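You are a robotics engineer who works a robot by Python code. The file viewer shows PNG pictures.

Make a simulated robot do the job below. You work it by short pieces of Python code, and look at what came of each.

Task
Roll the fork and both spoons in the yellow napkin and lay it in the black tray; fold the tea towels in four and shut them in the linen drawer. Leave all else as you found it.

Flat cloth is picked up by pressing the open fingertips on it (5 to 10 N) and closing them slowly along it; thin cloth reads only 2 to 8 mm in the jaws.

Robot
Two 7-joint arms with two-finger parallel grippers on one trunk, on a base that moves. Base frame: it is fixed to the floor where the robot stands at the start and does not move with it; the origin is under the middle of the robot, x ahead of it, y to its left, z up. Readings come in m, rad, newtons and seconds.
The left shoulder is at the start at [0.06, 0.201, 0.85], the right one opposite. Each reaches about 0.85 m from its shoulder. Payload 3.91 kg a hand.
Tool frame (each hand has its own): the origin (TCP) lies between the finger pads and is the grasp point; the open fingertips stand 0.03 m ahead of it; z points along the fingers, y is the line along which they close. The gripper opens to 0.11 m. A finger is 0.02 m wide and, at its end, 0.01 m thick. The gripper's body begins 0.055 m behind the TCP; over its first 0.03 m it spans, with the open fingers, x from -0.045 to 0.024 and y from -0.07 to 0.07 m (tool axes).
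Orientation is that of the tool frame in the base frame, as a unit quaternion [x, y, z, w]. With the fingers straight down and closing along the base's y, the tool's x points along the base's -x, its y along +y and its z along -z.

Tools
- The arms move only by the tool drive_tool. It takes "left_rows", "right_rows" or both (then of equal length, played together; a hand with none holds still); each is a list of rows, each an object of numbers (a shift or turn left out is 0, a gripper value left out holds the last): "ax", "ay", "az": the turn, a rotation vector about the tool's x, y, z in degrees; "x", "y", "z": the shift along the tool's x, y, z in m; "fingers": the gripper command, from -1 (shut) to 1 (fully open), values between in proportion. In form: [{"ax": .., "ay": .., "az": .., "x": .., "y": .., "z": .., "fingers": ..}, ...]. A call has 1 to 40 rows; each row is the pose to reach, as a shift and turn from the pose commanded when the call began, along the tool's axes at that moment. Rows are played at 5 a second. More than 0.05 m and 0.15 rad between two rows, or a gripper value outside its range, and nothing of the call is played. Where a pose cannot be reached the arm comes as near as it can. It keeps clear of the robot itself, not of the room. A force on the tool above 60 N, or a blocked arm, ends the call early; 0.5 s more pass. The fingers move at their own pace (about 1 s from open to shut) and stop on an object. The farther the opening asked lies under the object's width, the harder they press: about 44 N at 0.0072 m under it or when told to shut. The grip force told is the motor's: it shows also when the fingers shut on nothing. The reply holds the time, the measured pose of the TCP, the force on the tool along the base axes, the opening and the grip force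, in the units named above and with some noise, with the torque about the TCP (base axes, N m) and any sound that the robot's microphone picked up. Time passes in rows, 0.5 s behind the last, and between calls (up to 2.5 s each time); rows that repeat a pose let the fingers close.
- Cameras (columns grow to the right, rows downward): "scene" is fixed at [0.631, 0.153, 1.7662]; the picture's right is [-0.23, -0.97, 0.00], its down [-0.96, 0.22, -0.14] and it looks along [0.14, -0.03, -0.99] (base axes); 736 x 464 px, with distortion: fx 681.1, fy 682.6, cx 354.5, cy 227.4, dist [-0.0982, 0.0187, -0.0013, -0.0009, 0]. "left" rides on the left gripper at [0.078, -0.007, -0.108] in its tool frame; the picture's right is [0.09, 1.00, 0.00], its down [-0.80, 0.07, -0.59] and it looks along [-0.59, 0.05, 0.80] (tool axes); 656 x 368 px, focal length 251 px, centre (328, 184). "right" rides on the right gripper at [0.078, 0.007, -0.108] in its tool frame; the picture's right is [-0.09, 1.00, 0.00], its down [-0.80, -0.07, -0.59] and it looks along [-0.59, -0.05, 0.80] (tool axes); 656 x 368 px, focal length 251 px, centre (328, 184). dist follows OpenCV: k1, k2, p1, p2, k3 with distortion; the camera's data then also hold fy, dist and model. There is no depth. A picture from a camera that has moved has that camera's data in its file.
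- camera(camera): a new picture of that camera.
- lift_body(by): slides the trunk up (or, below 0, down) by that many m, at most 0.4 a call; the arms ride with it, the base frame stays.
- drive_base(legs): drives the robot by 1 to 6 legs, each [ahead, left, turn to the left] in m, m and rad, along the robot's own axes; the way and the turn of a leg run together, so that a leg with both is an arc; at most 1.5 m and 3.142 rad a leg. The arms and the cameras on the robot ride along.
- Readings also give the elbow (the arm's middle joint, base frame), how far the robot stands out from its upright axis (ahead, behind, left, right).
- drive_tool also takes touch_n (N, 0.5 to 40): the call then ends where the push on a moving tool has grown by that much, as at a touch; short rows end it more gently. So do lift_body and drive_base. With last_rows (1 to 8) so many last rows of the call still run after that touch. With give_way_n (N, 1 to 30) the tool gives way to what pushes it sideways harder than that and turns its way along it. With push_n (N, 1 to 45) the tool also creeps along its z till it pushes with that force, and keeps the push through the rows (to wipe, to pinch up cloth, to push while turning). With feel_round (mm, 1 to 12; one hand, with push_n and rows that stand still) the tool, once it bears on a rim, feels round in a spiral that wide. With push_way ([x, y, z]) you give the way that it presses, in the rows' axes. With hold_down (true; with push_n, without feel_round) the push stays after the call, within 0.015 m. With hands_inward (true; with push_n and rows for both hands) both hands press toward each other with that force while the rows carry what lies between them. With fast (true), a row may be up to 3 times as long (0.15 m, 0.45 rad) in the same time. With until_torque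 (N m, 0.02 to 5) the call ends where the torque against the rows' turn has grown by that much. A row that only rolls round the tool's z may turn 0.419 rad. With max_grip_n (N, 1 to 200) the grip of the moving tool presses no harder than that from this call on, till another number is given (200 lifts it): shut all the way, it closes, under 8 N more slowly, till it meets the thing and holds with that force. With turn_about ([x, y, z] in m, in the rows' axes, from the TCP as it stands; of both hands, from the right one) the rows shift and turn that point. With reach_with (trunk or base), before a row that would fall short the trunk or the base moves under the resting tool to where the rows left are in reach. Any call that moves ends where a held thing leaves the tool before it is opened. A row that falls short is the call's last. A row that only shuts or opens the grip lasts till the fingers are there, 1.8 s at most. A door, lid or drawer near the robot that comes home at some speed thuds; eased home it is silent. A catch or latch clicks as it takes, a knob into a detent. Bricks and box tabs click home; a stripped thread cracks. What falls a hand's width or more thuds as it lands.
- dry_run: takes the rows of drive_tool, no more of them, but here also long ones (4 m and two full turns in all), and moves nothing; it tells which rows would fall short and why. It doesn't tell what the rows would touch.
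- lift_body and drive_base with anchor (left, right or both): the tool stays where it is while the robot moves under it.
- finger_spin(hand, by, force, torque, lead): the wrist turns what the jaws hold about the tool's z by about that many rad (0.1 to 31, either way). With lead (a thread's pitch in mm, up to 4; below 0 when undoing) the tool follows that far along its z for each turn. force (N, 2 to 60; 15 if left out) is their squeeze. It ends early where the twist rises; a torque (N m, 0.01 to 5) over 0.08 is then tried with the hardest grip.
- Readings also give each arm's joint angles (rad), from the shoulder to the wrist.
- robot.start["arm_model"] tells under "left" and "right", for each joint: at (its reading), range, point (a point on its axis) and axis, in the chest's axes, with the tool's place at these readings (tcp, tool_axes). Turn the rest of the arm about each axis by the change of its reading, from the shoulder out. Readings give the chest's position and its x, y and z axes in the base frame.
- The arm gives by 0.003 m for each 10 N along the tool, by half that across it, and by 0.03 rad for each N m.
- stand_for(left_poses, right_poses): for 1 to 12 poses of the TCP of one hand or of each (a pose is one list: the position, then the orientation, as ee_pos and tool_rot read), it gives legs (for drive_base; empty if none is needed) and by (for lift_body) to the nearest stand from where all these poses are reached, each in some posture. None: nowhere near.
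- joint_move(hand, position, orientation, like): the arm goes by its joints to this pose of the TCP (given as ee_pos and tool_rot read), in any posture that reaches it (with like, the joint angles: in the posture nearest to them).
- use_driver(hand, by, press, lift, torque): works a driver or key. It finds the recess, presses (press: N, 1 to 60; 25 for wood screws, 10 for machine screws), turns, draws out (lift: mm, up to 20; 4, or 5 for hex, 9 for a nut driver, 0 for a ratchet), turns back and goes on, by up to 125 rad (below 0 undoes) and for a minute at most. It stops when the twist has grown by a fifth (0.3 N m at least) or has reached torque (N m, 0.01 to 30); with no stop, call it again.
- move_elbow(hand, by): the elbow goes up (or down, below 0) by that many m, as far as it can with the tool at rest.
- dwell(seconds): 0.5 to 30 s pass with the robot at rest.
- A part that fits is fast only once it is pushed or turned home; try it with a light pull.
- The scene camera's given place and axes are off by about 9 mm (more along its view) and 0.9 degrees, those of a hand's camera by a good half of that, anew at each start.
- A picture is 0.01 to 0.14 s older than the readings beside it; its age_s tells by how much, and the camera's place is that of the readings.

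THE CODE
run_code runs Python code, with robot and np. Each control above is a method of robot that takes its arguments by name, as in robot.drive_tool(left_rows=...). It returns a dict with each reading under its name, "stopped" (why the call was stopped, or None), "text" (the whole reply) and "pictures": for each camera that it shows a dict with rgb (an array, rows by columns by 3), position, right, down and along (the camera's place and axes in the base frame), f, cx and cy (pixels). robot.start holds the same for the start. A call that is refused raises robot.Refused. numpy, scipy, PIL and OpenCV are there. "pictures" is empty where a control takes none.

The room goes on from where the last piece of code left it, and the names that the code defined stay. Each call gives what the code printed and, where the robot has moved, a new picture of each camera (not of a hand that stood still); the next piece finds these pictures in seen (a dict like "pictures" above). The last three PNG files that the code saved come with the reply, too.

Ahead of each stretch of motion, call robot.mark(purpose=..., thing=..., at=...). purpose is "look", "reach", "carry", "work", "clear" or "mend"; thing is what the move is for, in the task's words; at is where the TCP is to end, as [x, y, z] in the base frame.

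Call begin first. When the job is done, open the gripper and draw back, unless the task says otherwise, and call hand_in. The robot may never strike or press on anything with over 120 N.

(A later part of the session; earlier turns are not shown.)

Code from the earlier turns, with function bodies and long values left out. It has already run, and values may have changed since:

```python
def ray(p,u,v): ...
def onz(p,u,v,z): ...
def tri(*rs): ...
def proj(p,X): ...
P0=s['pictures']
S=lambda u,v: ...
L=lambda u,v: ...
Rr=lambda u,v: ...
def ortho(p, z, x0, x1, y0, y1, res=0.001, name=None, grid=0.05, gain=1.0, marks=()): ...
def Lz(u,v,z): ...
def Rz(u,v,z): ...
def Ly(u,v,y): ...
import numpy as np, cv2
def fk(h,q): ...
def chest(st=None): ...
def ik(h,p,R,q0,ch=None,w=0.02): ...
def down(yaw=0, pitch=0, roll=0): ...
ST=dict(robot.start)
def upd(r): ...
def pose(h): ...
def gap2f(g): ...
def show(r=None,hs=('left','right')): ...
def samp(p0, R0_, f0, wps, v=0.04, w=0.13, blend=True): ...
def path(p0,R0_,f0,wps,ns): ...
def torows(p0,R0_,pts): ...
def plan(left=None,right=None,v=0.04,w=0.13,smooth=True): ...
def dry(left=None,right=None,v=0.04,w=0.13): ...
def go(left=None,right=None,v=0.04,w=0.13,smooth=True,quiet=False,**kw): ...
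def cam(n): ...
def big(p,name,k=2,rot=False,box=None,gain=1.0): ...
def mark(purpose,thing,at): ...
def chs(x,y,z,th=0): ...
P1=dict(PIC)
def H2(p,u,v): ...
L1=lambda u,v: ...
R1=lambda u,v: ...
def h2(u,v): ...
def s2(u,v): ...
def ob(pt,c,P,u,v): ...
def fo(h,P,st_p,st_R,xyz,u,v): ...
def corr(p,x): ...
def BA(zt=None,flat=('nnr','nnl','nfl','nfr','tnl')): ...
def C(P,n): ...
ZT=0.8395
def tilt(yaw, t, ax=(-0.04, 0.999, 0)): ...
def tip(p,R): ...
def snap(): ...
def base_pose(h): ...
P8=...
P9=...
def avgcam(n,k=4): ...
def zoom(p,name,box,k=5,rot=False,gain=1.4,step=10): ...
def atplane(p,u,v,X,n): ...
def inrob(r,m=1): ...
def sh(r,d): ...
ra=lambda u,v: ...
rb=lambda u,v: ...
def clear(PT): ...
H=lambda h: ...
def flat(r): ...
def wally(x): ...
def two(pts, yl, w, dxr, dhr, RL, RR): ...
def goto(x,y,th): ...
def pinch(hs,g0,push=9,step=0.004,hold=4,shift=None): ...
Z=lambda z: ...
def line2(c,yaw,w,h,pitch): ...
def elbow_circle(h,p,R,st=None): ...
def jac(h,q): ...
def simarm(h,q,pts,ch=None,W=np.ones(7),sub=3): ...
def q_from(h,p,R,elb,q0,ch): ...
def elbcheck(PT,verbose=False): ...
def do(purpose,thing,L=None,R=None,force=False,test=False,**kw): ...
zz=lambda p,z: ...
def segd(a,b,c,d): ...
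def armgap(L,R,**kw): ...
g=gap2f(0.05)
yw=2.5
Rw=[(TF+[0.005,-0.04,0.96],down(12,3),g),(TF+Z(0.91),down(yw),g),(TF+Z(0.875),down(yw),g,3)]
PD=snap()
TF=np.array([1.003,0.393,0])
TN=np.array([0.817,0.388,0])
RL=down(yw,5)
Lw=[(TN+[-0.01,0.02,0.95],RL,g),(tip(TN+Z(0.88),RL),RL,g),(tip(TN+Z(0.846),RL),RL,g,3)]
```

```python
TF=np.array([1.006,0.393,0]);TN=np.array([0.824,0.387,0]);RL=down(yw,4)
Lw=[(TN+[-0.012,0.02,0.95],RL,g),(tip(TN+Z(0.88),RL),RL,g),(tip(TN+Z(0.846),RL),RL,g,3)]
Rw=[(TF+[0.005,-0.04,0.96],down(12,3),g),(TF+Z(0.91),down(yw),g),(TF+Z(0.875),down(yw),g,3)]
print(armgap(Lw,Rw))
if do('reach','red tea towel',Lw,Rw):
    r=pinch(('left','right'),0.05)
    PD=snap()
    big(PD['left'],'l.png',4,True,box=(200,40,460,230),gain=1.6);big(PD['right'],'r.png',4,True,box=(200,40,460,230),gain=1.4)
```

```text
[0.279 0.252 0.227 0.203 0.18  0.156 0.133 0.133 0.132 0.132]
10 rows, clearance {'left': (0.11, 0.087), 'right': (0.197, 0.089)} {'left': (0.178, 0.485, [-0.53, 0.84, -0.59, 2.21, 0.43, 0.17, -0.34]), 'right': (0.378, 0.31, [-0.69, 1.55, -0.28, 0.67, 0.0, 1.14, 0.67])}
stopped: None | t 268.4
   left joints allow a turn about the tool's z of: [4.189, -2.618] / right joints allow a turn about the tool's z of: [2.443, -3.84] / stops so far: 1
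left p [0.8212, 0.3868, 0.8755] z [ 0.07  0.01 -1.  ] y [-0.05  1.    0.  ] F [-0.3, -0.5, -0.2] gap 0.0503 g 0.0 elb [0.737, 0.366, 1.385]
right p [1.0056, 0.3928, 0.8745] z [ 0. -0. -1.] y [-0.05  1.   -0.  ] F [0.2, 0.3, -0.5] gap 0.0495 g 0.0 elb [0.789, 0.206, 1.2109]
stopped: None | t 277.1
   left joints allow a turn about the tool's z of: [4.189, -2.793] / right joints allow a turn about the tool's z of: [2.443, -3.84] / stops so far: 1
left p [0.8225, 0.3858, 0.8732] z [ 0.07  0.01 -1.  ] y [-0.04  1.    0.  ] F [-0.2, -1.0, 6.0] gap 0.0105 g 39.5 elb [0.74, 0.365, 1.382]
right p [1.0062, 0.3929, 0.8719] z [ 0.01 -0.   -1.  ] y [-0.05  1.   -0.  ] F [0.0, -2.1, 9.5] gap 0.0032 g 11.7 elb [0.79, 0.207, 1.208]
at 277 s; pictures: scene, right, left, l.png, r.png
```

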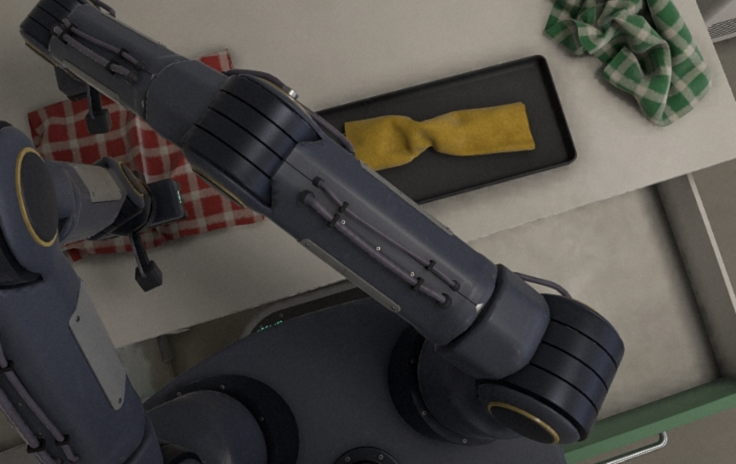

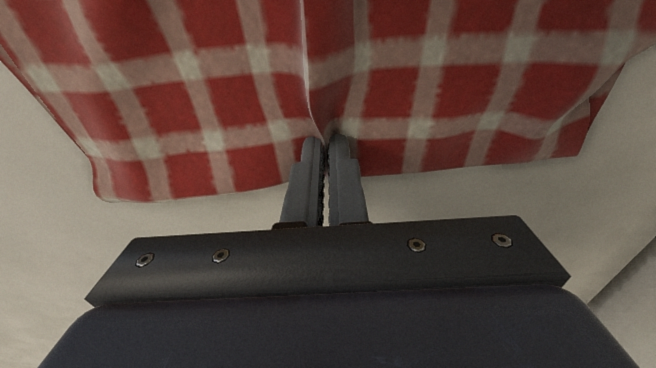

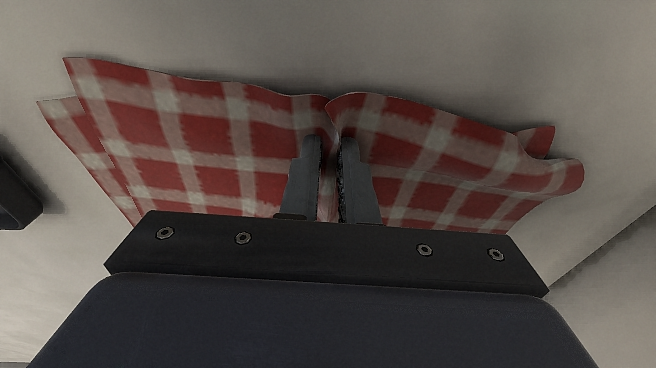

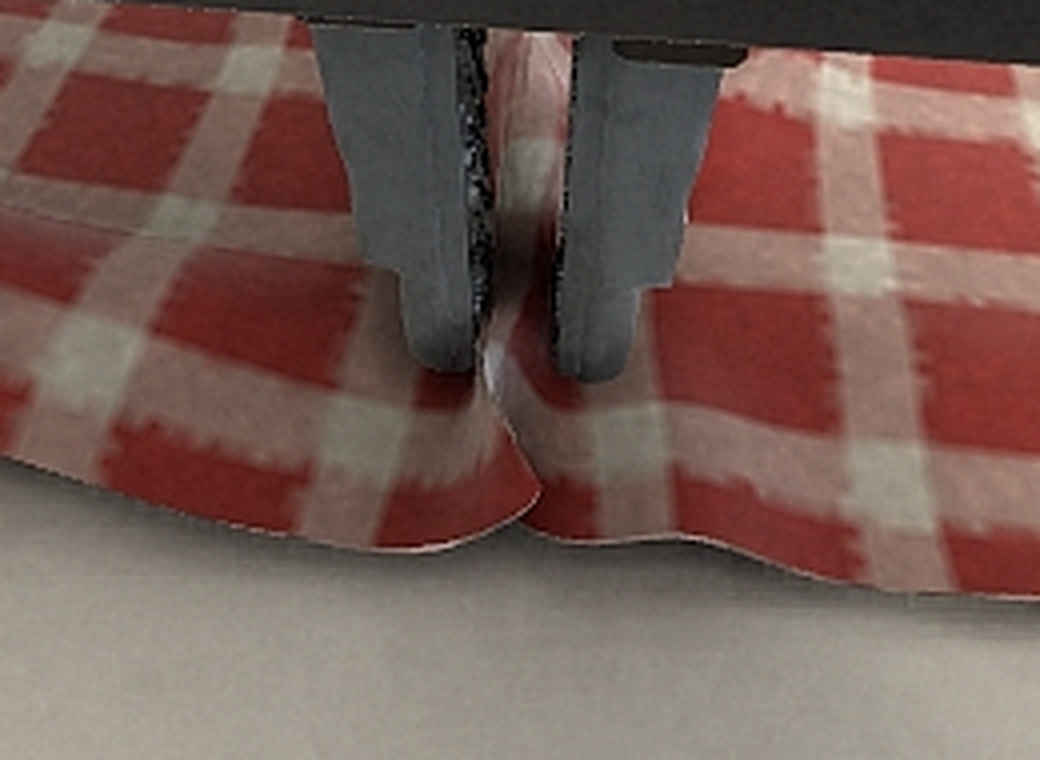

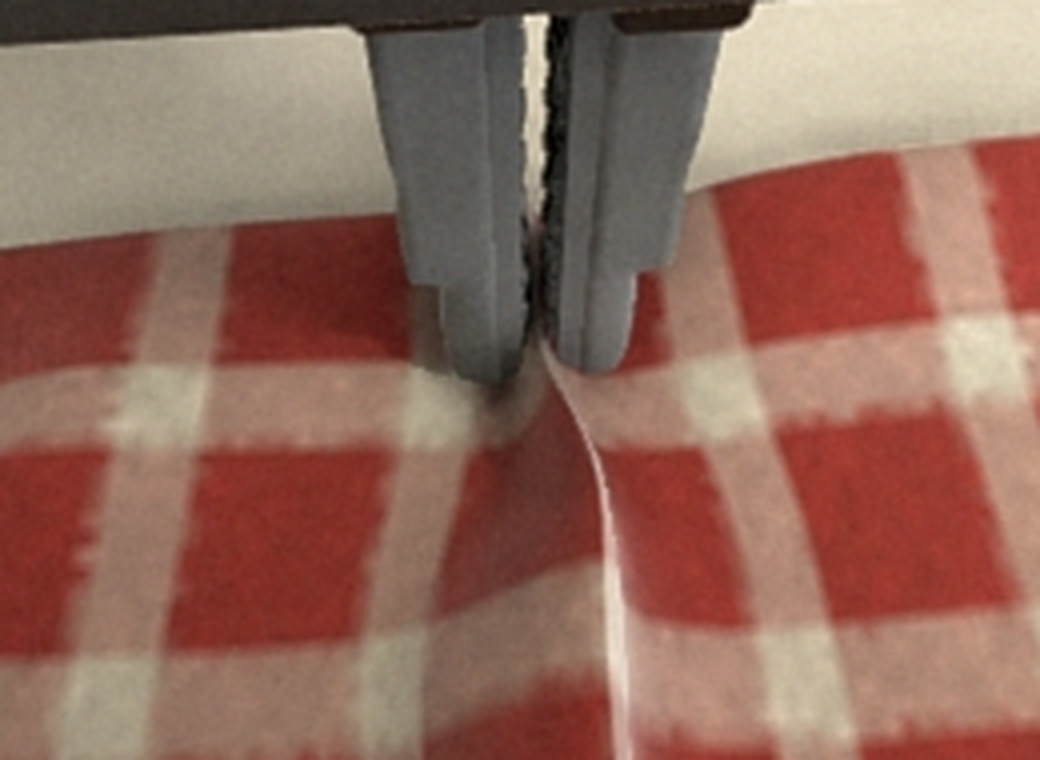

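```python
def hl(c,ang,w,z,lean=0,pl=0,pr=0):
    # ang: direction from the left hand to the right hand; lean>0 tips the hands' bodies to their own left (+y at yaw 0)
    d=np.array([np.cos(np.radians(ang)),np.sin(np.radians(ang)),0]);c=np.r_[c,z]
    RL=down(ang,pl,-lean);RR=down(ang,pr,-lean)
    return (tip(c-d*w/2,RL),RL,-1),(tip(c+d*w/2,RR),RR,-1)
W2=0.184
sq=[hl([0.915,0.389],2.3,W2,ZT+0.06,0,4),hl([0.915,0.37],-10,W2,ZT+0.16,0,4),hl([0.92,0.34],-30,W2,ZT+0.22,0,4)]
L_,R_=[x[0] for x in sq],[x[1] for x in sq]
print(armgap(L_,R_,v=0.03))
if do('work','red tea towel',L_,R_,v=0.03):
    PD=snap()
```

```text
[0.131 0.133 0.136 0.14  0.143 0.147 0.153 0.16  0.169 0.178]
10 rows, clearance {'left': (0.184, 0.102), 'right': (0.197, 0.102)} {'left': (0.154, 0.495, [-1.1, 0.32, -1.02, 2.01, -0.06, 0.94, -0.45]), 'right': (0.38, 0.316, [-0.77, 1.03, -0.42, 0.98, 0.05, 1.35, 1.08])}
stopped: None | t 280.1
   left joints allow a turn about the tool's z of: [2.793, -3.665] / right joints allow a turn about the tool's z of: [2.269, -4.538] / stops so far: 1
left p [0.8376, 0.3878, 1.0886] z [ 0.06 -0.04 -1.  ] y [ 0.49  0.87 -0.  ] F [0.3, -0.6, -0.6] gap 0.0103 g 38.3 elb [0.562, 0.419, 1.463]
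right p [0.9999, 0.2933, 1.0874] z [-0.01  0.   -1.  ] y [ 0.5   0.86 -0.  ] F [-0.2, 0.6, -0.8] gap 0.003 g 10.4 elb [0.742, 0.13, 1.363]
at 280 s; pictures: scene, right, left
```

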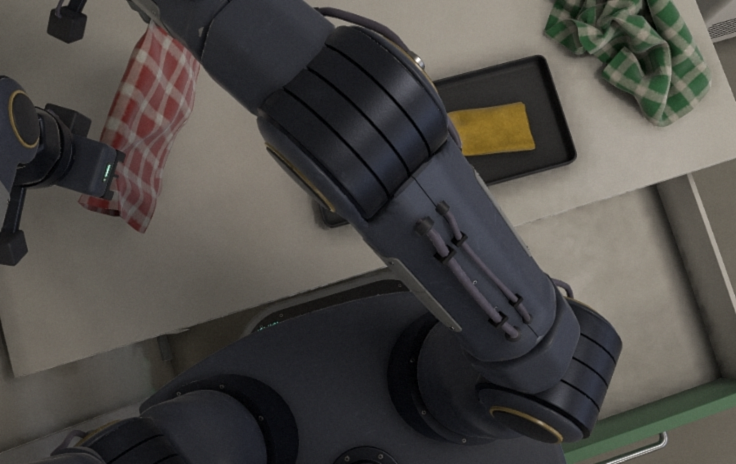

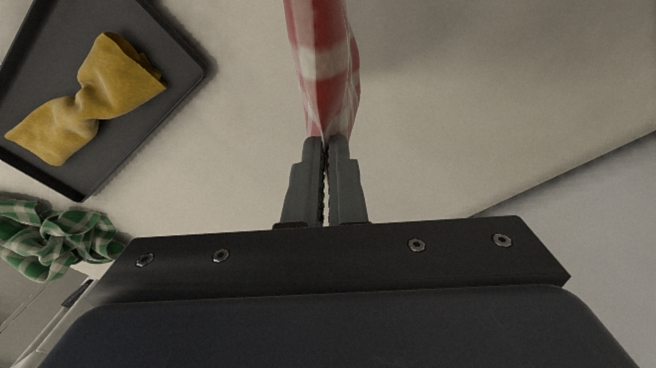

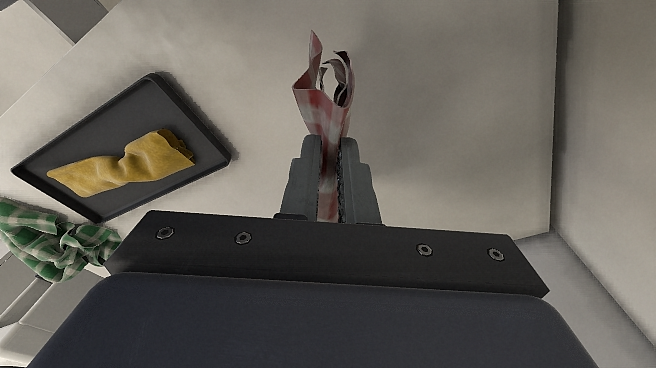

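```python
mark('carry','red tea towel',[0.68,-0.12,0.95])
goto(0.11,-0.15,0.065)
sq=[hl([0.60,-0.12],-62,W2,1.04,0,2),hl([0.675,-0.21],-86.3,W2,0.96,0,0),hl([0.68,-0.215],-86.3,W2,0.90,0,0)]
L_,R_=[x[0] for x in sq],[x[1] for x in sq]
print(armgap(L_,R_,v=0.03))
if armgap(L_,R_,v=0.03).min()>0.13 and do('carry','red tea towel',L_,R_,v=0.03):
    PD=snap()
```

```text
stopped: None | t 283.7
   stops so far: 1
left p [0.4691, 0.0588, 1.0884] z [ 0.06 -0.03 -1.  ] y [ 0.48  0.87 -0.  ] F [0.3, -0.8, -0.7] gap 0.0103 g 38.0 elb [0.193, 0.087, 1.463]
right p [0.6327, -0.0344, 1.0883] z [-0.01  0.   -1.  ] y [ 0.49  0.87 -0.  ] F [-0.5, 0.5, -0.7] gap 0.003 g 9.8 elb [0.376, -0.201, 1.364]
[0.1032, -0.1458, 0.07] [0.1059, -0.1436, 1.1283]
[0.18  0.18  0.18  0.181 0.184 0.185 0.184 0.182 0.181 0.181 0.182 0.182
 0.183 0.183 0.183]
15 rows, clearance {'left': (0.503, 0.144), 'right': (0.622, 0.144)} {'left': (0.479, 0.4, [-0.61, 1.22, -0.45, 1.09, 0.12, 1.01, -1.23]), 'right': (0.772, 0.432, [-0.36, 1.01, -0.63, 1.35, 0.23, 0.89, 1.43])}
stopped: None | t 288.5
   left joints allow a turn about the tool's z of: [2.269, -4.712] / right joints allow a turn about the tool's z of: [1.92, -5.061] / stops so far: 1
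left p [0.6745, -0.1227, 0.9301] z [-0.  0. -1.] y [ 1.    0.06 -0.  ] F [-0.1, -0.8, -0.3] gap 0.0037 g 10.7 elb [0.418, -0.048, 1.303]
right p [0.6861, -0.3064, 0.9297] z [ 0.  0. -1.] y [1.   0.07 0.  ] F [-0.2, 0.5, -0.7] gap 0.003 g 10.4 elb [0.441, -0.29, 1.334]
at 289 s; pictures: scene, right, left
```

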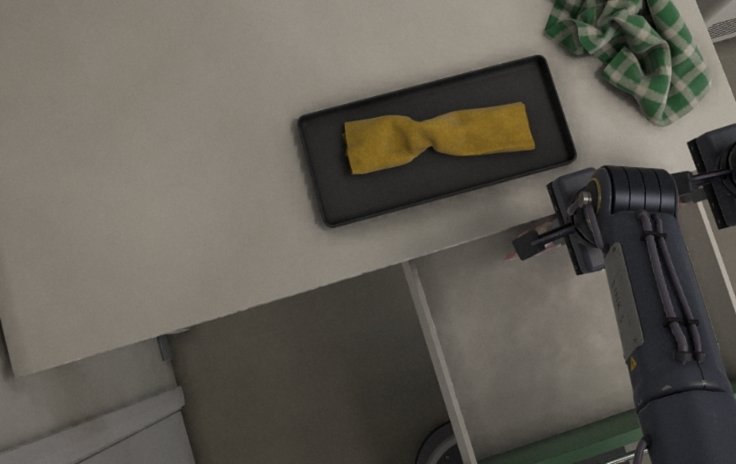

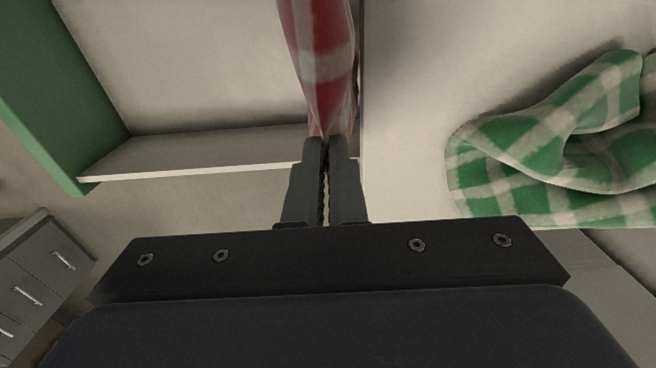

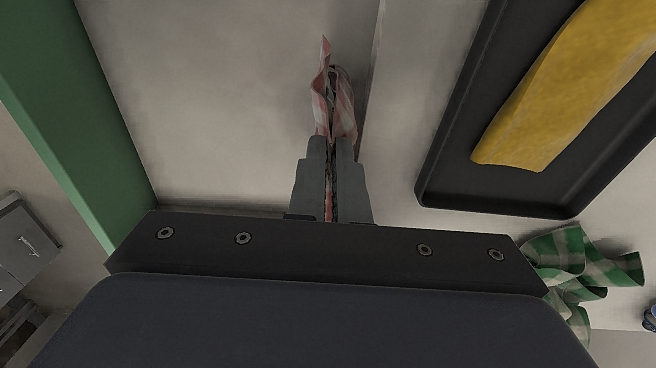

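```python
PD['left']=avgcam('left')
zoom(PD['left'],'l.png',(280,20,380,170),7,False,1.8)
zoom(PD['right'],'r.png',(40,100,200,220),6,False,1.5)
zoom(PD['scene'],'s.png',(480,200,600,290),7,False,2)
cl,cr=C(PD,'left'),C(PD,'right')
print('floor corner',tri(ray(cl,159,204),ray(cr,130,135)))
```

```text
floor corner (array([ 0.4106, -0.3806,  0.7099]), [0.0002183272259395983, 0.00021832722593969652])
at 289 s; pictures: l.png, r.png, s.png
```

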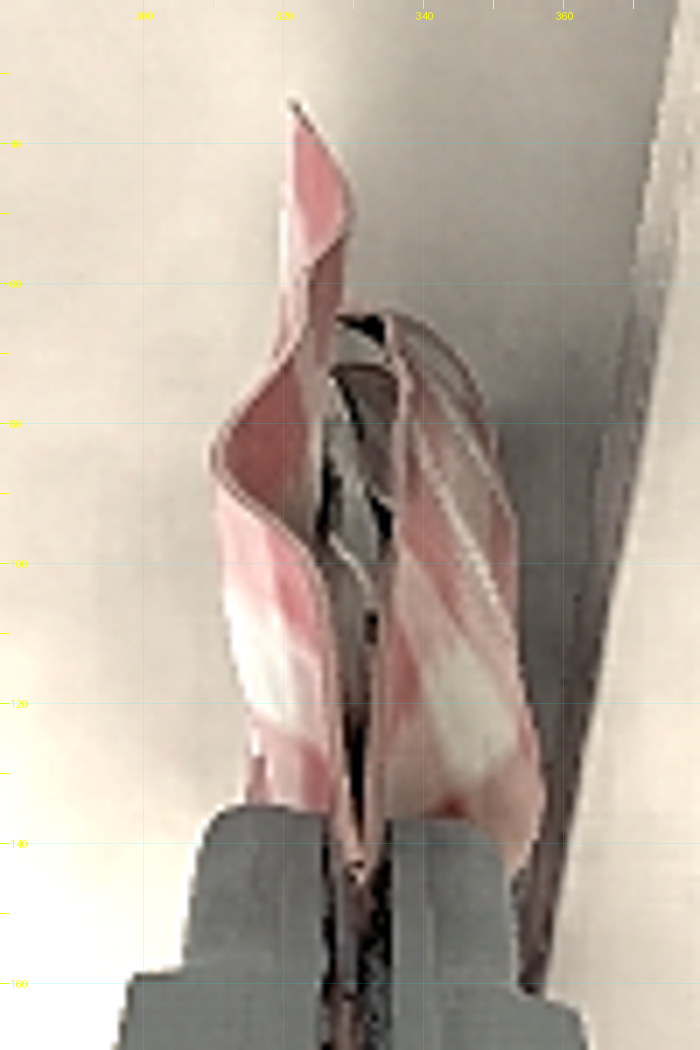

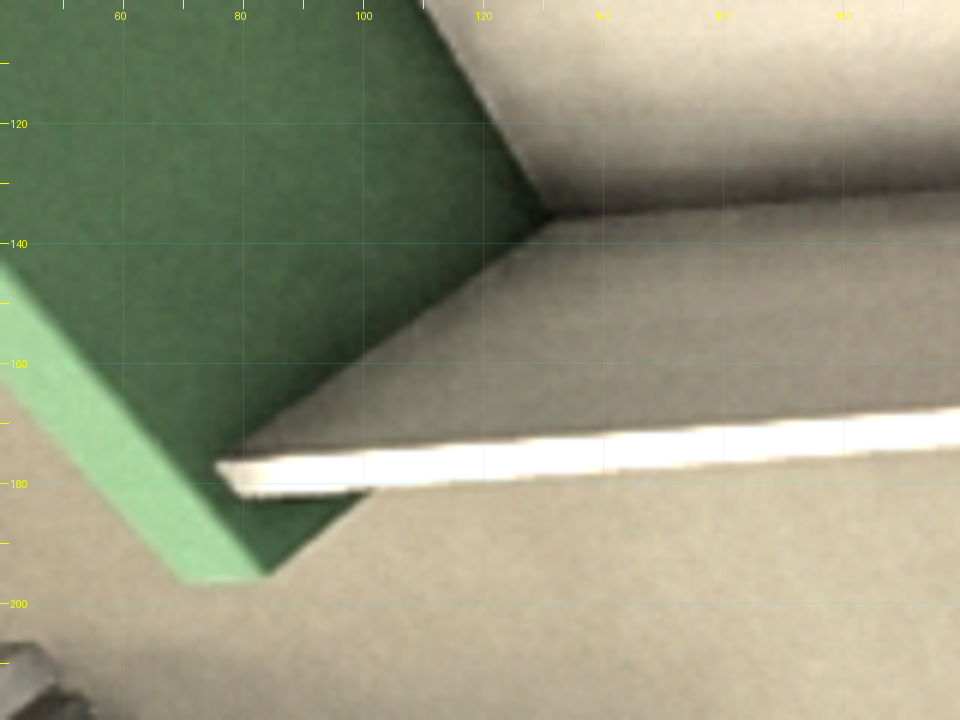

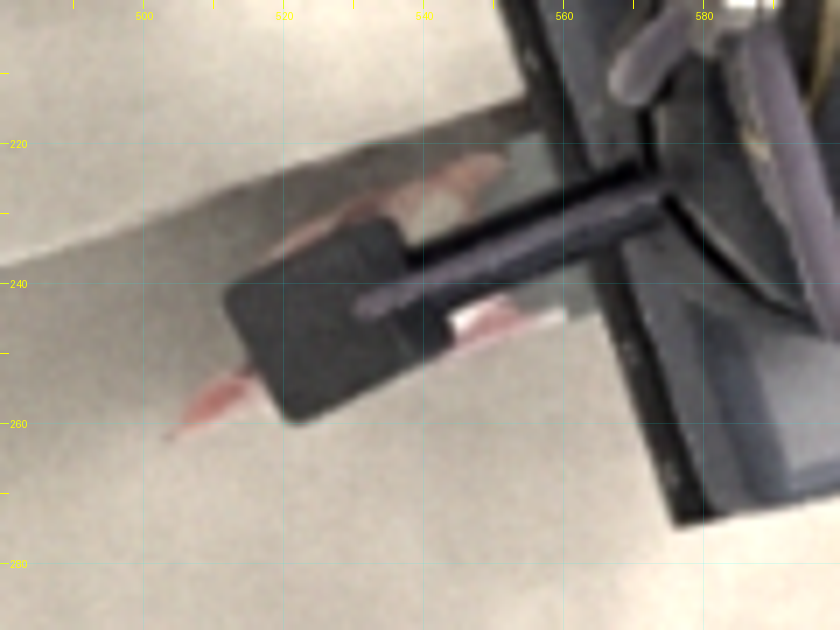

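```python
print(tri(ray(cl,321.5,34),ray(C(PD,'scene'),503,262)))
for uv in ((330,65),(330,72),(326,97),(330,143)):
    print(uv,[np.round(atplane(cl,*uv,[0,y,0],np.array([0,1.,0])),3) for y in(-0.09,-0.105,-0.12,-0.14)])
print('wall top',atplane(cr,76,176.5,[0.4106,0,0],np.array([1.,0.064,0])*1)) 
n_=np.array([0.998,0.064,0]);print('wall top',atplane(cr,76,176.5,[0.4106,-0.3806,0],n_),'panel top',atplane(cr,84,195,[0.4106,-0.3806,0],n_))
```

```text
(array([ 0.6583, -0.0764,  0.7632]), [0.001199811176416666, 0.0011998111764165305])
(330, 65) [array([ 0.67 , -0.09 ,  0.821]), array([ 0.672, -0.105,  0.746]), array([ 0.674, -0.12 ,  0.671]), array([ 0.677, -0.14 ,  0.571])]
(330, 72) [array([ 0.67 , -0.09 ,  0.844]), array([ 0.672, -0.105,  0.777]), array([ 0.674, -0.12 ,  0.71 ]), array([ 0.677, -0.14 ,  0.62 ])]
(326, 97) [array([ 0.668, -0.09 ,  0.902]), array([ 0.67 , -0.105,  0.855]), array([ 0.671, -0.12 ,  0.807]), array([ 0.673, -0.14 ,  0.744])]
(330, 143) [array([ 0.671, -0.09 ,  0.955]), array([ 0.673, -0.105,  0.925]), array([ 0.675, -0.12 ,  0.896]), array([ 0.678, -0.14 ,  0.857])]
wall top [ 0.4343 -0.3707  0.8264]
wall top [ 0.4108 -0.3836  0.8072] panel top [ 0.4121 -0.4044  0.8138]
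at 289 s; pictures: none, as the robot has not moved
```

```python
DO=np.array([0.4106,-0.3806,0.71]);DU=np.array([0.998,0.064,0]);DV=np.array([-0.064,0.998,0])
def dclear(L,R,**kw):
    B,PT=plan(L,R,kw.get('v',0.04));out={}
    hp=[((0.078,0,-0.108),0.022),((0,0,-0.205),0.055),((0,0,-0.15),0.045)]+[((x,y,z),0.0) for x in(-0.045,0.028) for y in(-0.064,0.064) for z in(-0.055,-0.08,-0.11)]
    boxes={'front':((-0.02,-0.03,-0.1),(0,0.45,0.105)),'right':((0,-0.01,-0.1),(0.5,0,0.098)),'left':((0,0.42,-0.1),(0.5,0.43,0.098)),'table':((0.305,-0.1,0.10),(1,1,0.13)),'floor':((0,0,-0.1),(0.5,0.42,0))}
    for h,pts in PT.items():
        m={k:9 for k in boxes}
        for P,Q,F in pts:
            g=(F+1)*0.0275
            for v,r_ in hp+[((x,s_*(g+t),z),0) for s_ in(-1,1) for x in(-.01,.01) for t,z in((0.01,0.03),(0.018,0),(0.018,-0.055))]:
                X=P+Q@np.array(v)-DO;X=np.array([X@DU,X@DV,X[2]])
                for k,(lo,hi) in boxes.items(): m[k]=min(m[k],np.linalg.norm(X-np.clip(X,lo,hi))-r_)
        out[h]={k:round(float(x),3) for k,x in m.items()}
    return out
def dr(u,v): return (DO+u*DU+v*DV)[:2]
print((np.array([0.68,-0.215,0])-DO)@DU,(np.array([0.68,-0.215,0])-DO)@DV)
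sq=[hl(dr(u,0.155),-86.3,W2,z,-l) for u,z,l in((0.276,0.865,0),(0.24,0.825,6),(0.19,0.775,13),(0.145,0.738,20),(0.122,0.724,22))]
L_,R_=[x[0] for x in sq],[x[1] for x in sq]
dc=dclear(L_,R_,v=0.02);print(dc,armgap(L_,R_).min())
if min(min(x.values()) for x in dc.values())>0.006 and do('carry','red tea towel',L_,R_,v=0.02,force=True):
    PD=snap()
```

```text
0.27945960000000003 0.1480272
{'left': {'front': 0.018, 'right': 0.202, 'left': 0.083, 'table': 0.031, 'floor': 0.01}, 'right': {'front': 0.018, 'right': 0.018, 'left': 0.26, 'table': 0.031, 'floor': 0.01}} 0.183
15 rows, clearance {'left': (0.648, 0.086), 'right': (0.833, 0.086)} {'left': (0.611, 0.346, [-0.94, 1.49, -0.46, 1.88, 0.25, -0.21, -0.99]), 'right': (0.849, 0.347, [-0.03, 1.2, -0.25, 2.11, 0.17, -0.57, 1.33])}
stopped: None | t 292.7
   left joints allow a turn about the tool's z of: [2.269, -6.109] / right joints allow a turn about the tool's z of: [3.665, -1.047] / stops so far: 1
left p [0.5059, -0.1271, 0.7528] z [ 0.37  0.03 -0.93] y [0.93 0.06 0.38] F [0.1, -1.1, 1.6] gap 0.0037 g 10.3 elb [0.365, -0.172, 1.247]
right p [0.5159, -0.3102, 0.7525] z [ 0.37  0.03 -0.93] y [0.93 0.06 0.37] F [-0.3, -0.1, -0.3] gap 0.003 g 10.4 elb [0.494, -0.356, 1.248]
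at 293 s; pictures: scene, right, left
```

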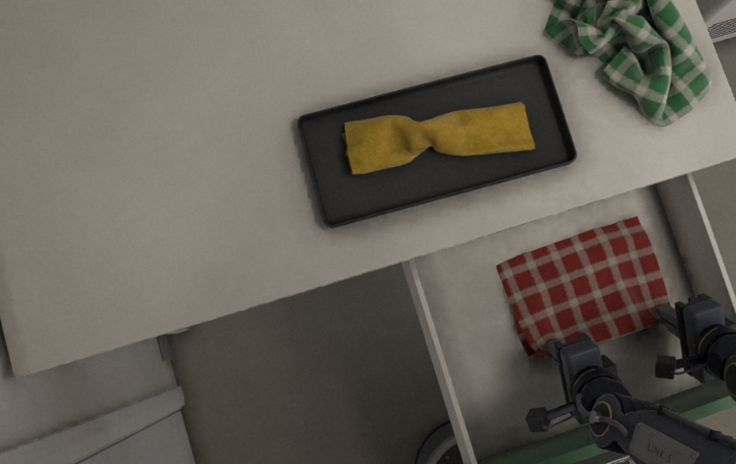

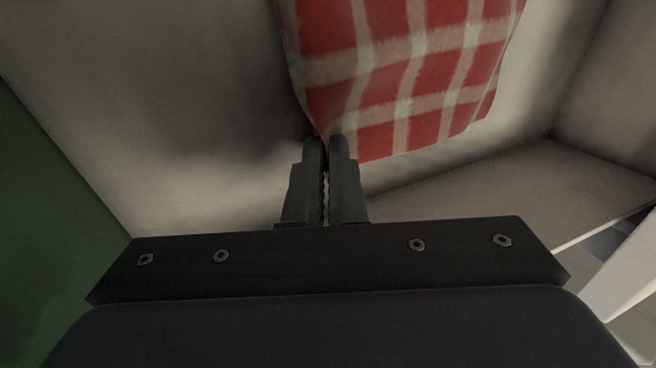

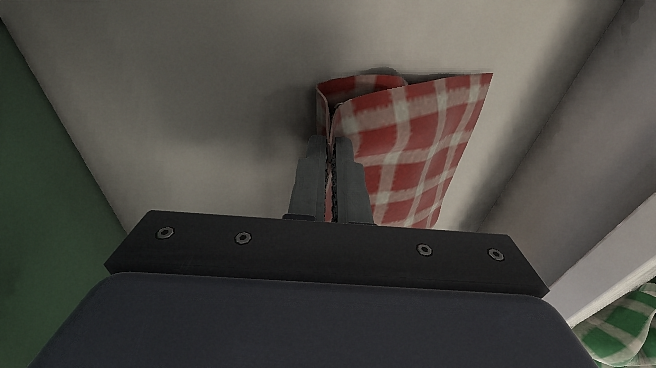

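```python
print('back corner',onz(C(PD,'right'),545,136,0.71))
g=gap2f(0.022)
def wf(x,f): return (x[0],x[1],f)
a0=hl(dr(0.120,0.155),-86.3,W2,0.724,-21);a1=hl(dr(0.095,0.155),-86.3,W2,0.733,-9);a2=hl(dr(0.10,0.155),-86.3,W2,0.82,-4)
L_=[wf(a0[0],g)+(2,),wf(a1[0],g)+(2,),wf(a2[0],g),([0.52,-0.06,0.96],down(-55),gap2f(0.04)),([0.52,0.05,1.02],down(-25),gap2f(0.05))]
R_=[wf(a0[1],g)+(2,),wf(a1[1],g)+(2,),wf(a2[1],g),([0.53,-0.33,0.96],down(-55),gap2f(0.04)),([0.56,-0.42,1.03],down(-20),gap2f(0.05))]
dc=dclear(L_,R_);print(dc,armgap(L_,R_).min())
if min(min(x.values()) for x in dc.values())>0.004 and do('clear','red tea towel',L_,R_):
    PD=snap()
    ortho(C(PD,'scene'),0.72,0.36,0.75,-0.45,0.1,res=0.0006,name='o.png',gain=1.7,grid=0.05);
```

```text
back corner [ 0.7771 -0.3538  0.71  ]
{'left': {'front': 0.017, 'right': 0.202, 'left': 0.083, 'table': 0.155, 'floor': 0.006}, 'right': {'front': 0.018, 'right': 0.018, 'left': 0.261, 'table': 0.156, 'floor': 0.006}} 0.183
17 rows, clearance {'left': (0.505, 9.0), 'right': (0.833, 9.0)} {'left': (0.542, 0.347, [-0.86, 0.66, -0.91, 1.89, 0.22, 0.84, -0.6]), 'right': (0.868, 0.349, [-0.26, 0.42, -0.54, 1.81, -0.17, 0.89, 0.29])}
stopped: None | t 296.9
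   left joints allow a turn about the tool's z of: [2.967, -4.363] / right joints allow a turn about the tool's z of: [3.665, -3.665] / stops so far: 1
left p [0.5197, 0.0515, 1.019] z [ 0. -0. -1.] y [ 0.42  0.91 -0.  ] F [-0.2, -0.5, -0.2] gap 0.0508 g 0.0 elb [0.288, 0.013, 1.433]
right p [0.5599, -0.4191, 1.0307] z [-0. -0. -1.] y [ 0.34  0.94 -0.  ] F [-0.2, 0.2, -0.3] gap 0.051 g 0.0 elb [0.315, -0.401, 1.432]
at 297 s; pictures: scene, right, left, o.png
```

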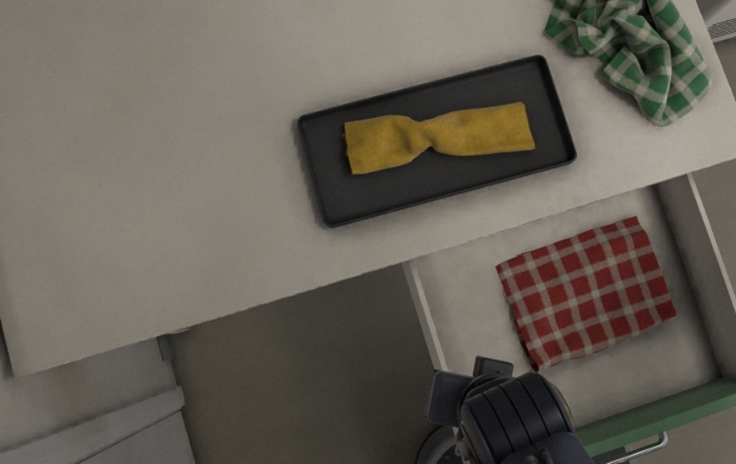

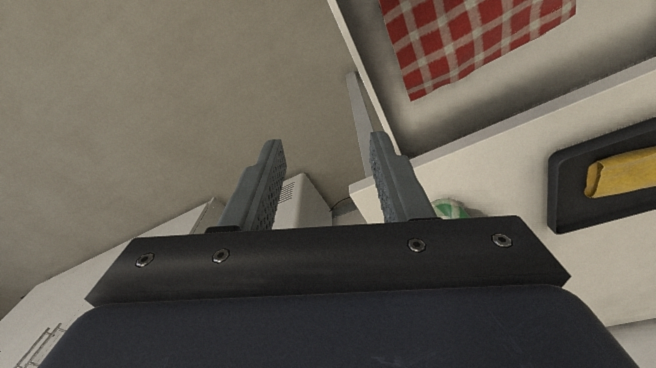

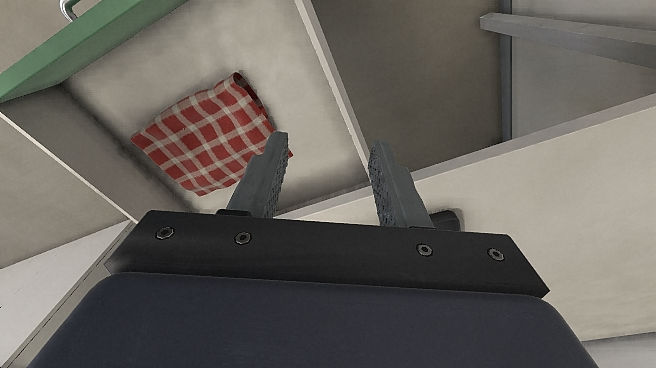

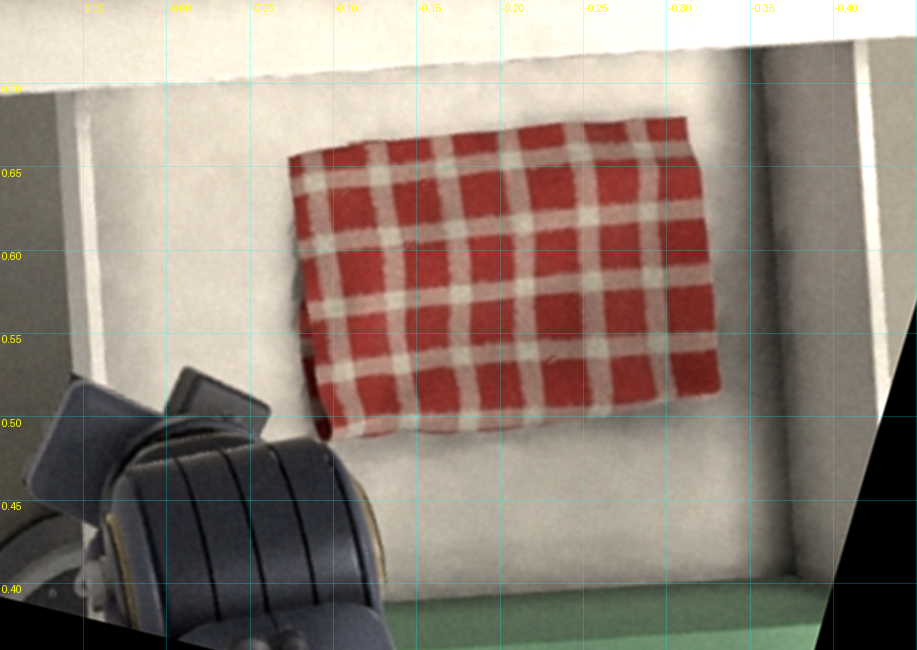

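```python
mark('reach','green tea towel',[0.87,-0.16,1.03])
goto(0.415,0.116,0.066)
PG=snap();PG['right']=avgcam('right');PG['scene']=avgcam('scene')
big(PG['right'],'r.png',2,True,gain=1.4)
zoom(P0['scene'],'s.png',(530,0,730,140),6,False,1.7)
zoom(P1['right'],'r1.png',(30,10,210,180),6,True,1.4)
```

```text
stopped: None | t 299.8
   stops so far: 1
left p [0.8233, 0.3096, 1.0189] z [ 0. -0. -1.] y [ 0.42  0.91 -0.  ] F [0.1, -0.2, -0.4] gap 0.0508 g 0.0 elb [0.591, 0.271, 1.433]
right p [0.8625, -0.1604, 1.0305] z [-0.   -0.01 -1.  ] y [ 0.34  0.94 -0.01] F [0.1, 0.3, -0.3] gap 0.051 g 0.1 elb [0.617, -0.142, 1.432]
[0.4039, 0.1171, 0.068] [0.4092, 0.1146, 1.1282]
at 300 s; pictures: scene, right, left, r.png, s.png, r1.png
```

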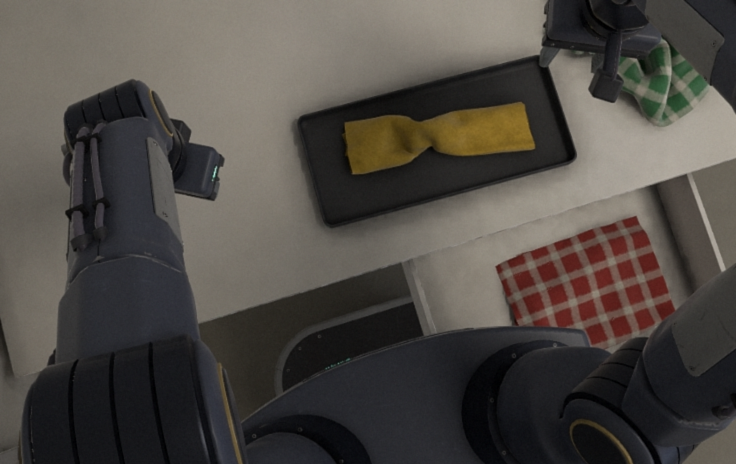

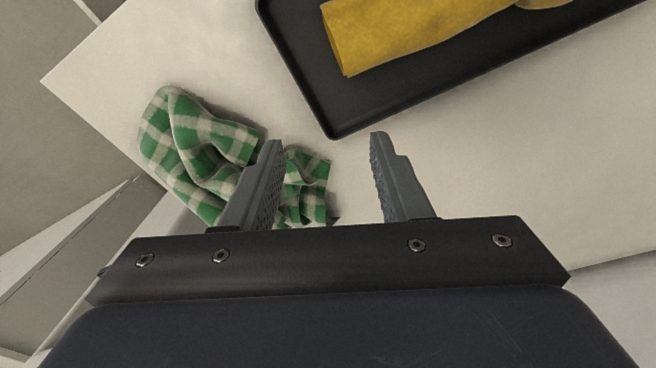

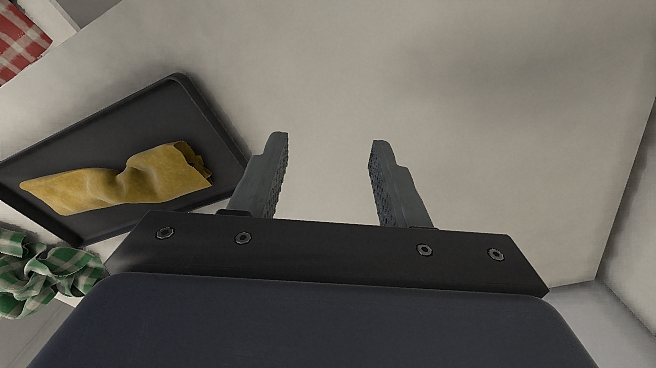

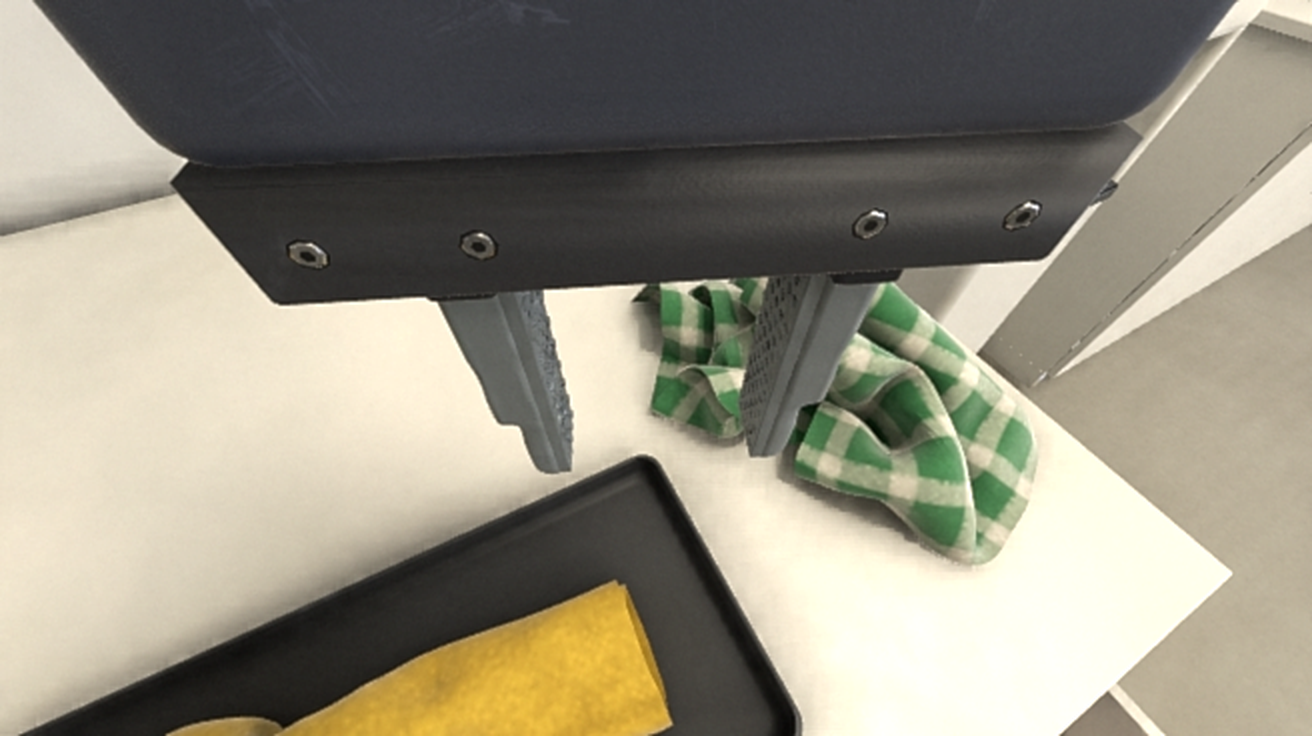

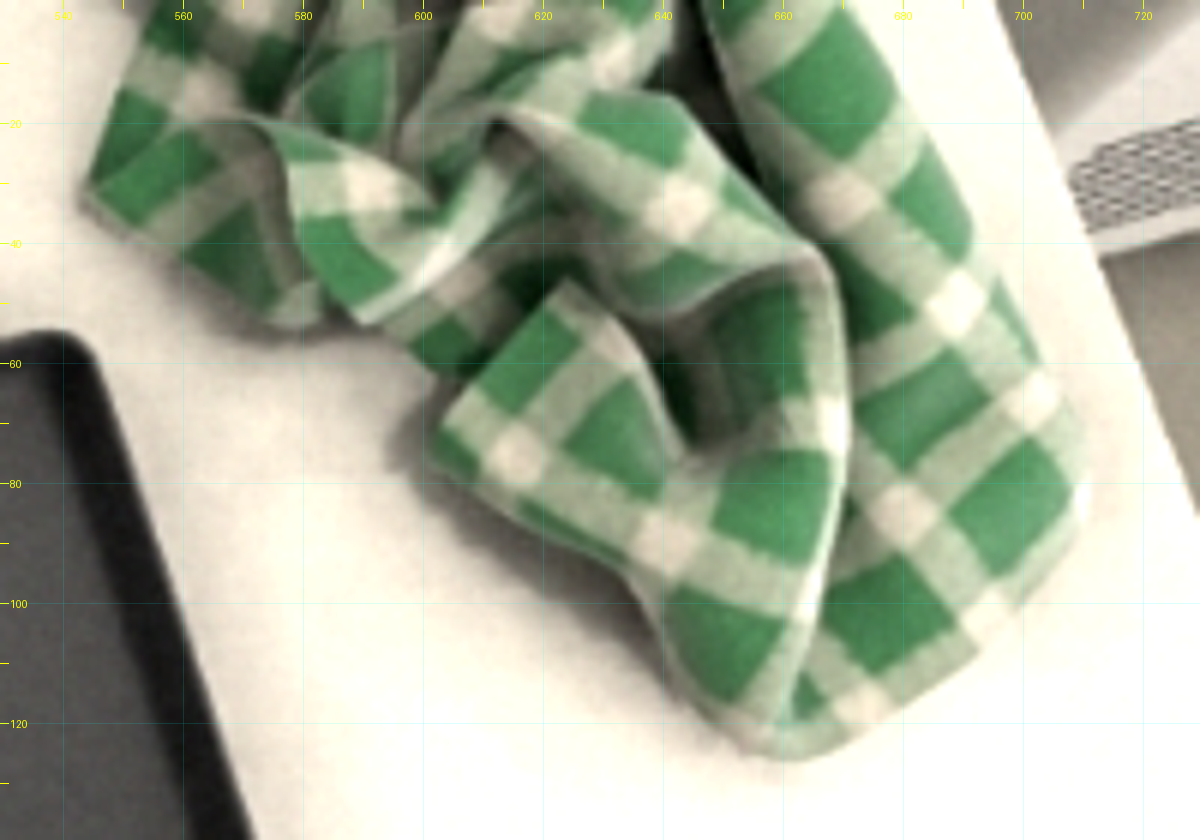

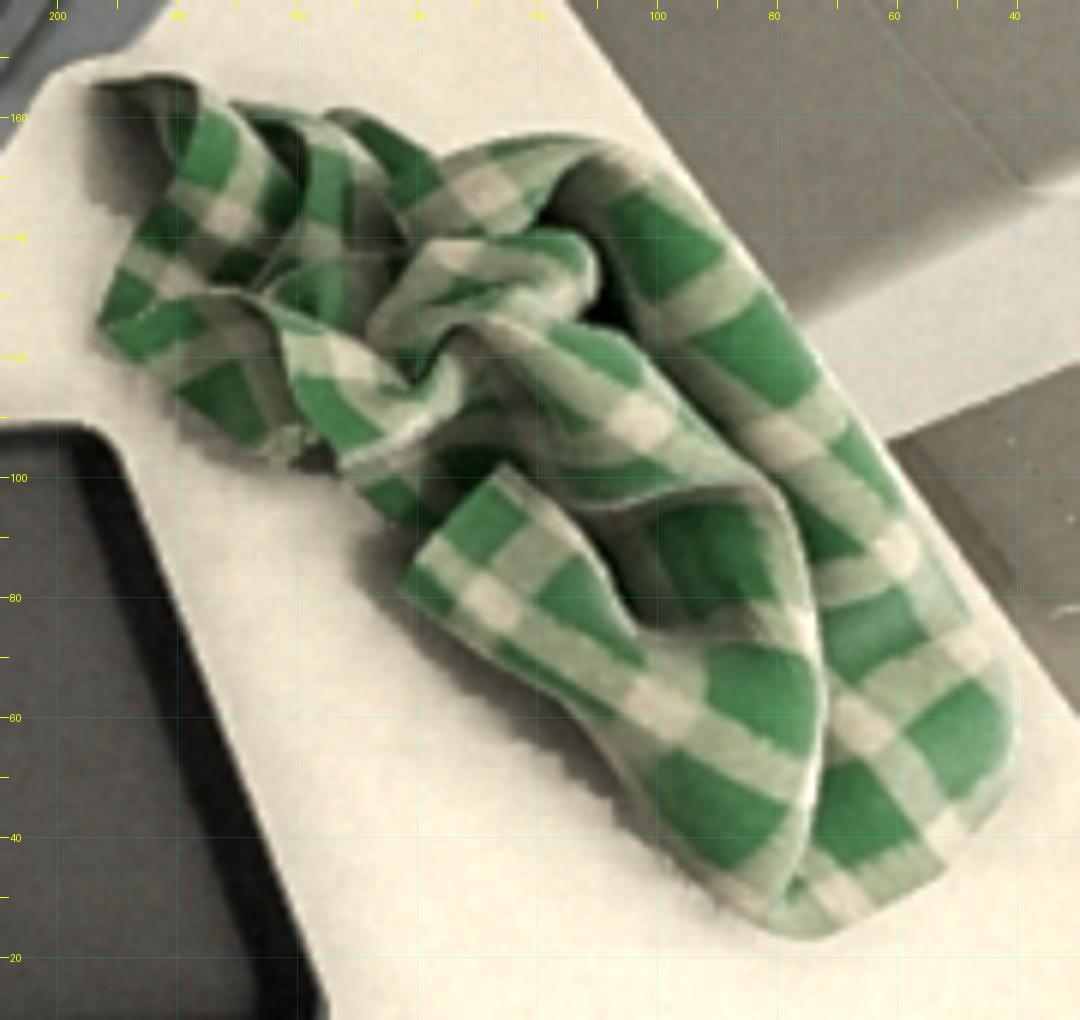

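```python
print(tri(ray(C(P1,'right'),194,165.3),ray(C(PG,'right'),339.5,216.7),ray(C(P8,'left'),*h2(1190,340))))
zoom(PG['right'],'r.png',(270,135,350,232),10,True,1.5)
zoom(P8['left'],'l.png',(0,155,70,220),10,True,2.0)
zoom(P9['right'],'r1.png',(10,0,190,40),7,True,1.5)
```

```text
(array([ 1.0551, -0.2298,  0.847 ]), [0.0005884849357122529, 0.0006119889668637859, 0.0002189100428951637])
at 300 s; pictures: r.png, l.png, r1.png
```

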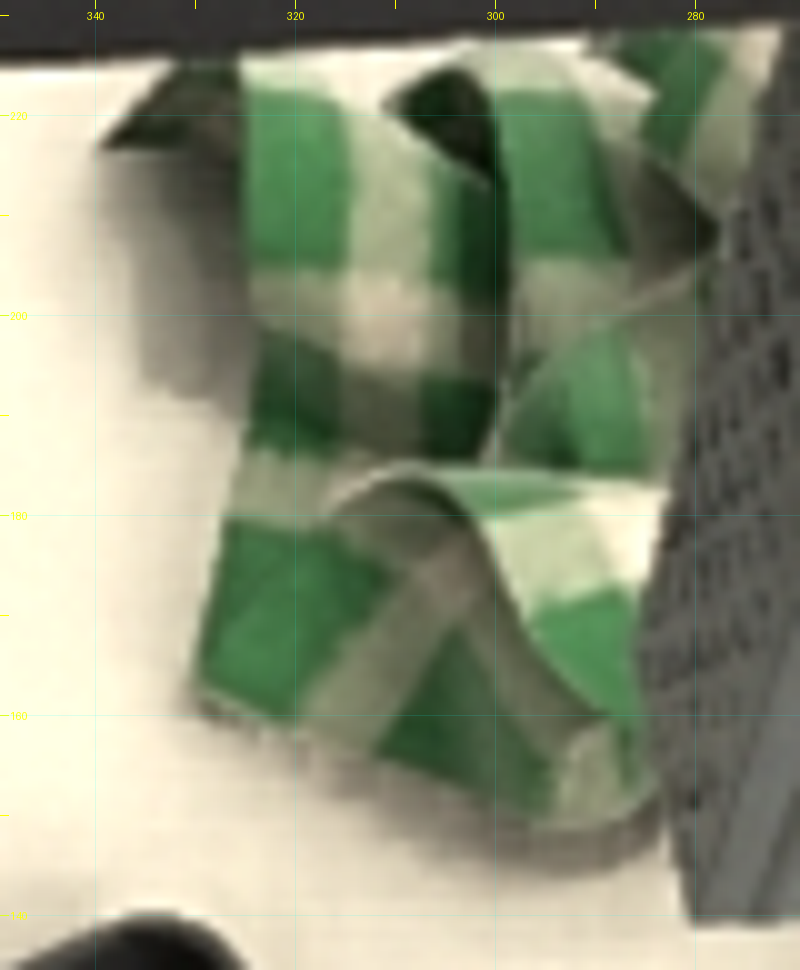

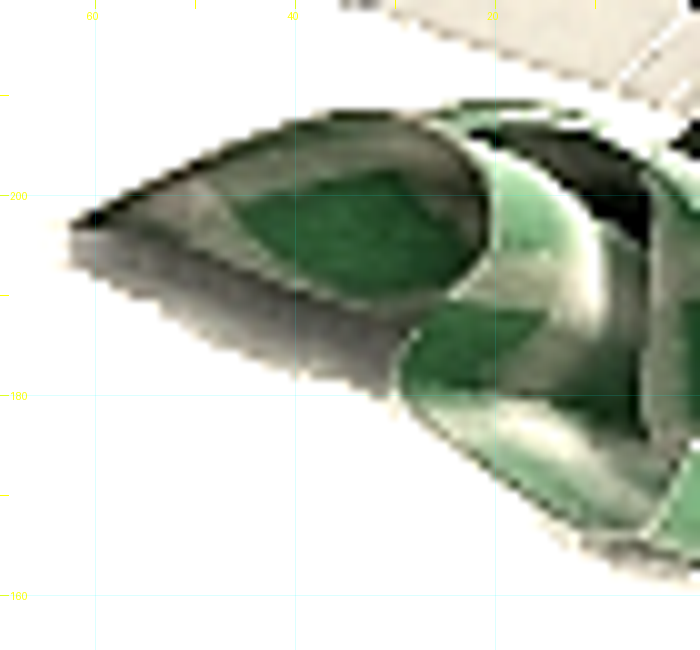

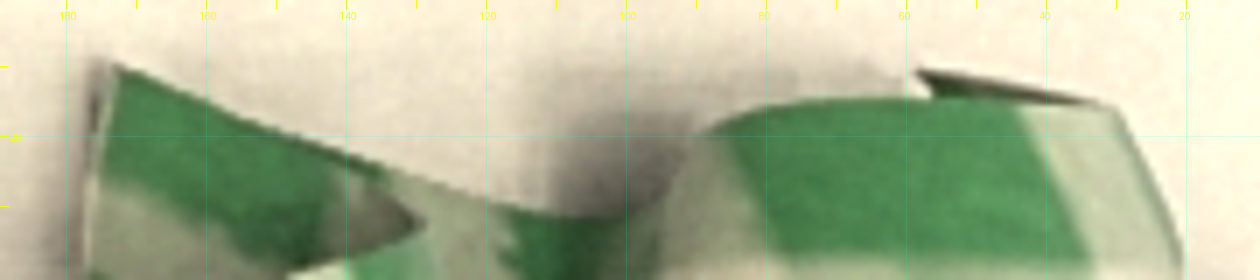

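```python
print(tri(ray(C(P1,'right'),193,125.5),ray(C(PG,'right'),330,162),ray(C(P0,'scene'),543.5,33)))
if do('reach','green tea towel',[([0.84,0.33,1.05],down(-45,15),gap2f(0.06))],[([0.945,-0.205,0.945],down(-30),gap2f(0.045))],hand='right'):
    PG=snap();PG['right']=avgcam('right')
    ortho(C(PG,'right'),ZT+.002,0.88,1.10,-0.36,-0.12,res=0.00025,name='o.png',gain=1.5,grid=0.02);
    big(PG['right'],'r.png',3,True,box=(130,0,530,235),gain=1.4)
```

```text
(array([ 0.9593, -0.201 ,  0.8454]), [0.0025454961781928858, 0.0009083220258274025, 0.001738847693533018])
4 rows, clearance {'left': (0.213, 0.237), 'right': (0.748, 0.158)} {'left': (0.224, 0.539, [-0.68, 0.44, -0.78, 1.93, 0.24, 0.73, -1.08]), 'right': (0.716, 0.459, [-0.03, 0.77, -0.5, 1.48, 0.02, 0.84, 0.25])}
stopped: None | t 301.0
   left joints allow a turn about the tool's z of: [2.269, -4.887] / right joints allow a turn about the tool's z of: [3.316, -3.84] / stops so far: 1
left p [0.8401, 0.33, 1.05] z [ 0.19 -0.18 -0.97] y [0.71 0.71 0.  ] F [-0.1, -0.5, -0.2] gap 0.0597 g 0.0 elb [0.56, 0.351, 1.448]
right p [0.9454, -0.2047, 0.9444] z [-0.  0. -1.] y [ 0.5   0.87 -0.  ] F [-0.2, 0.2, -0.4] gap 0.045 g 0.1 elb [0.72, -0.144, 1.359]
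at 301 s; pictures: scene, right, left, o.png, r.png
```

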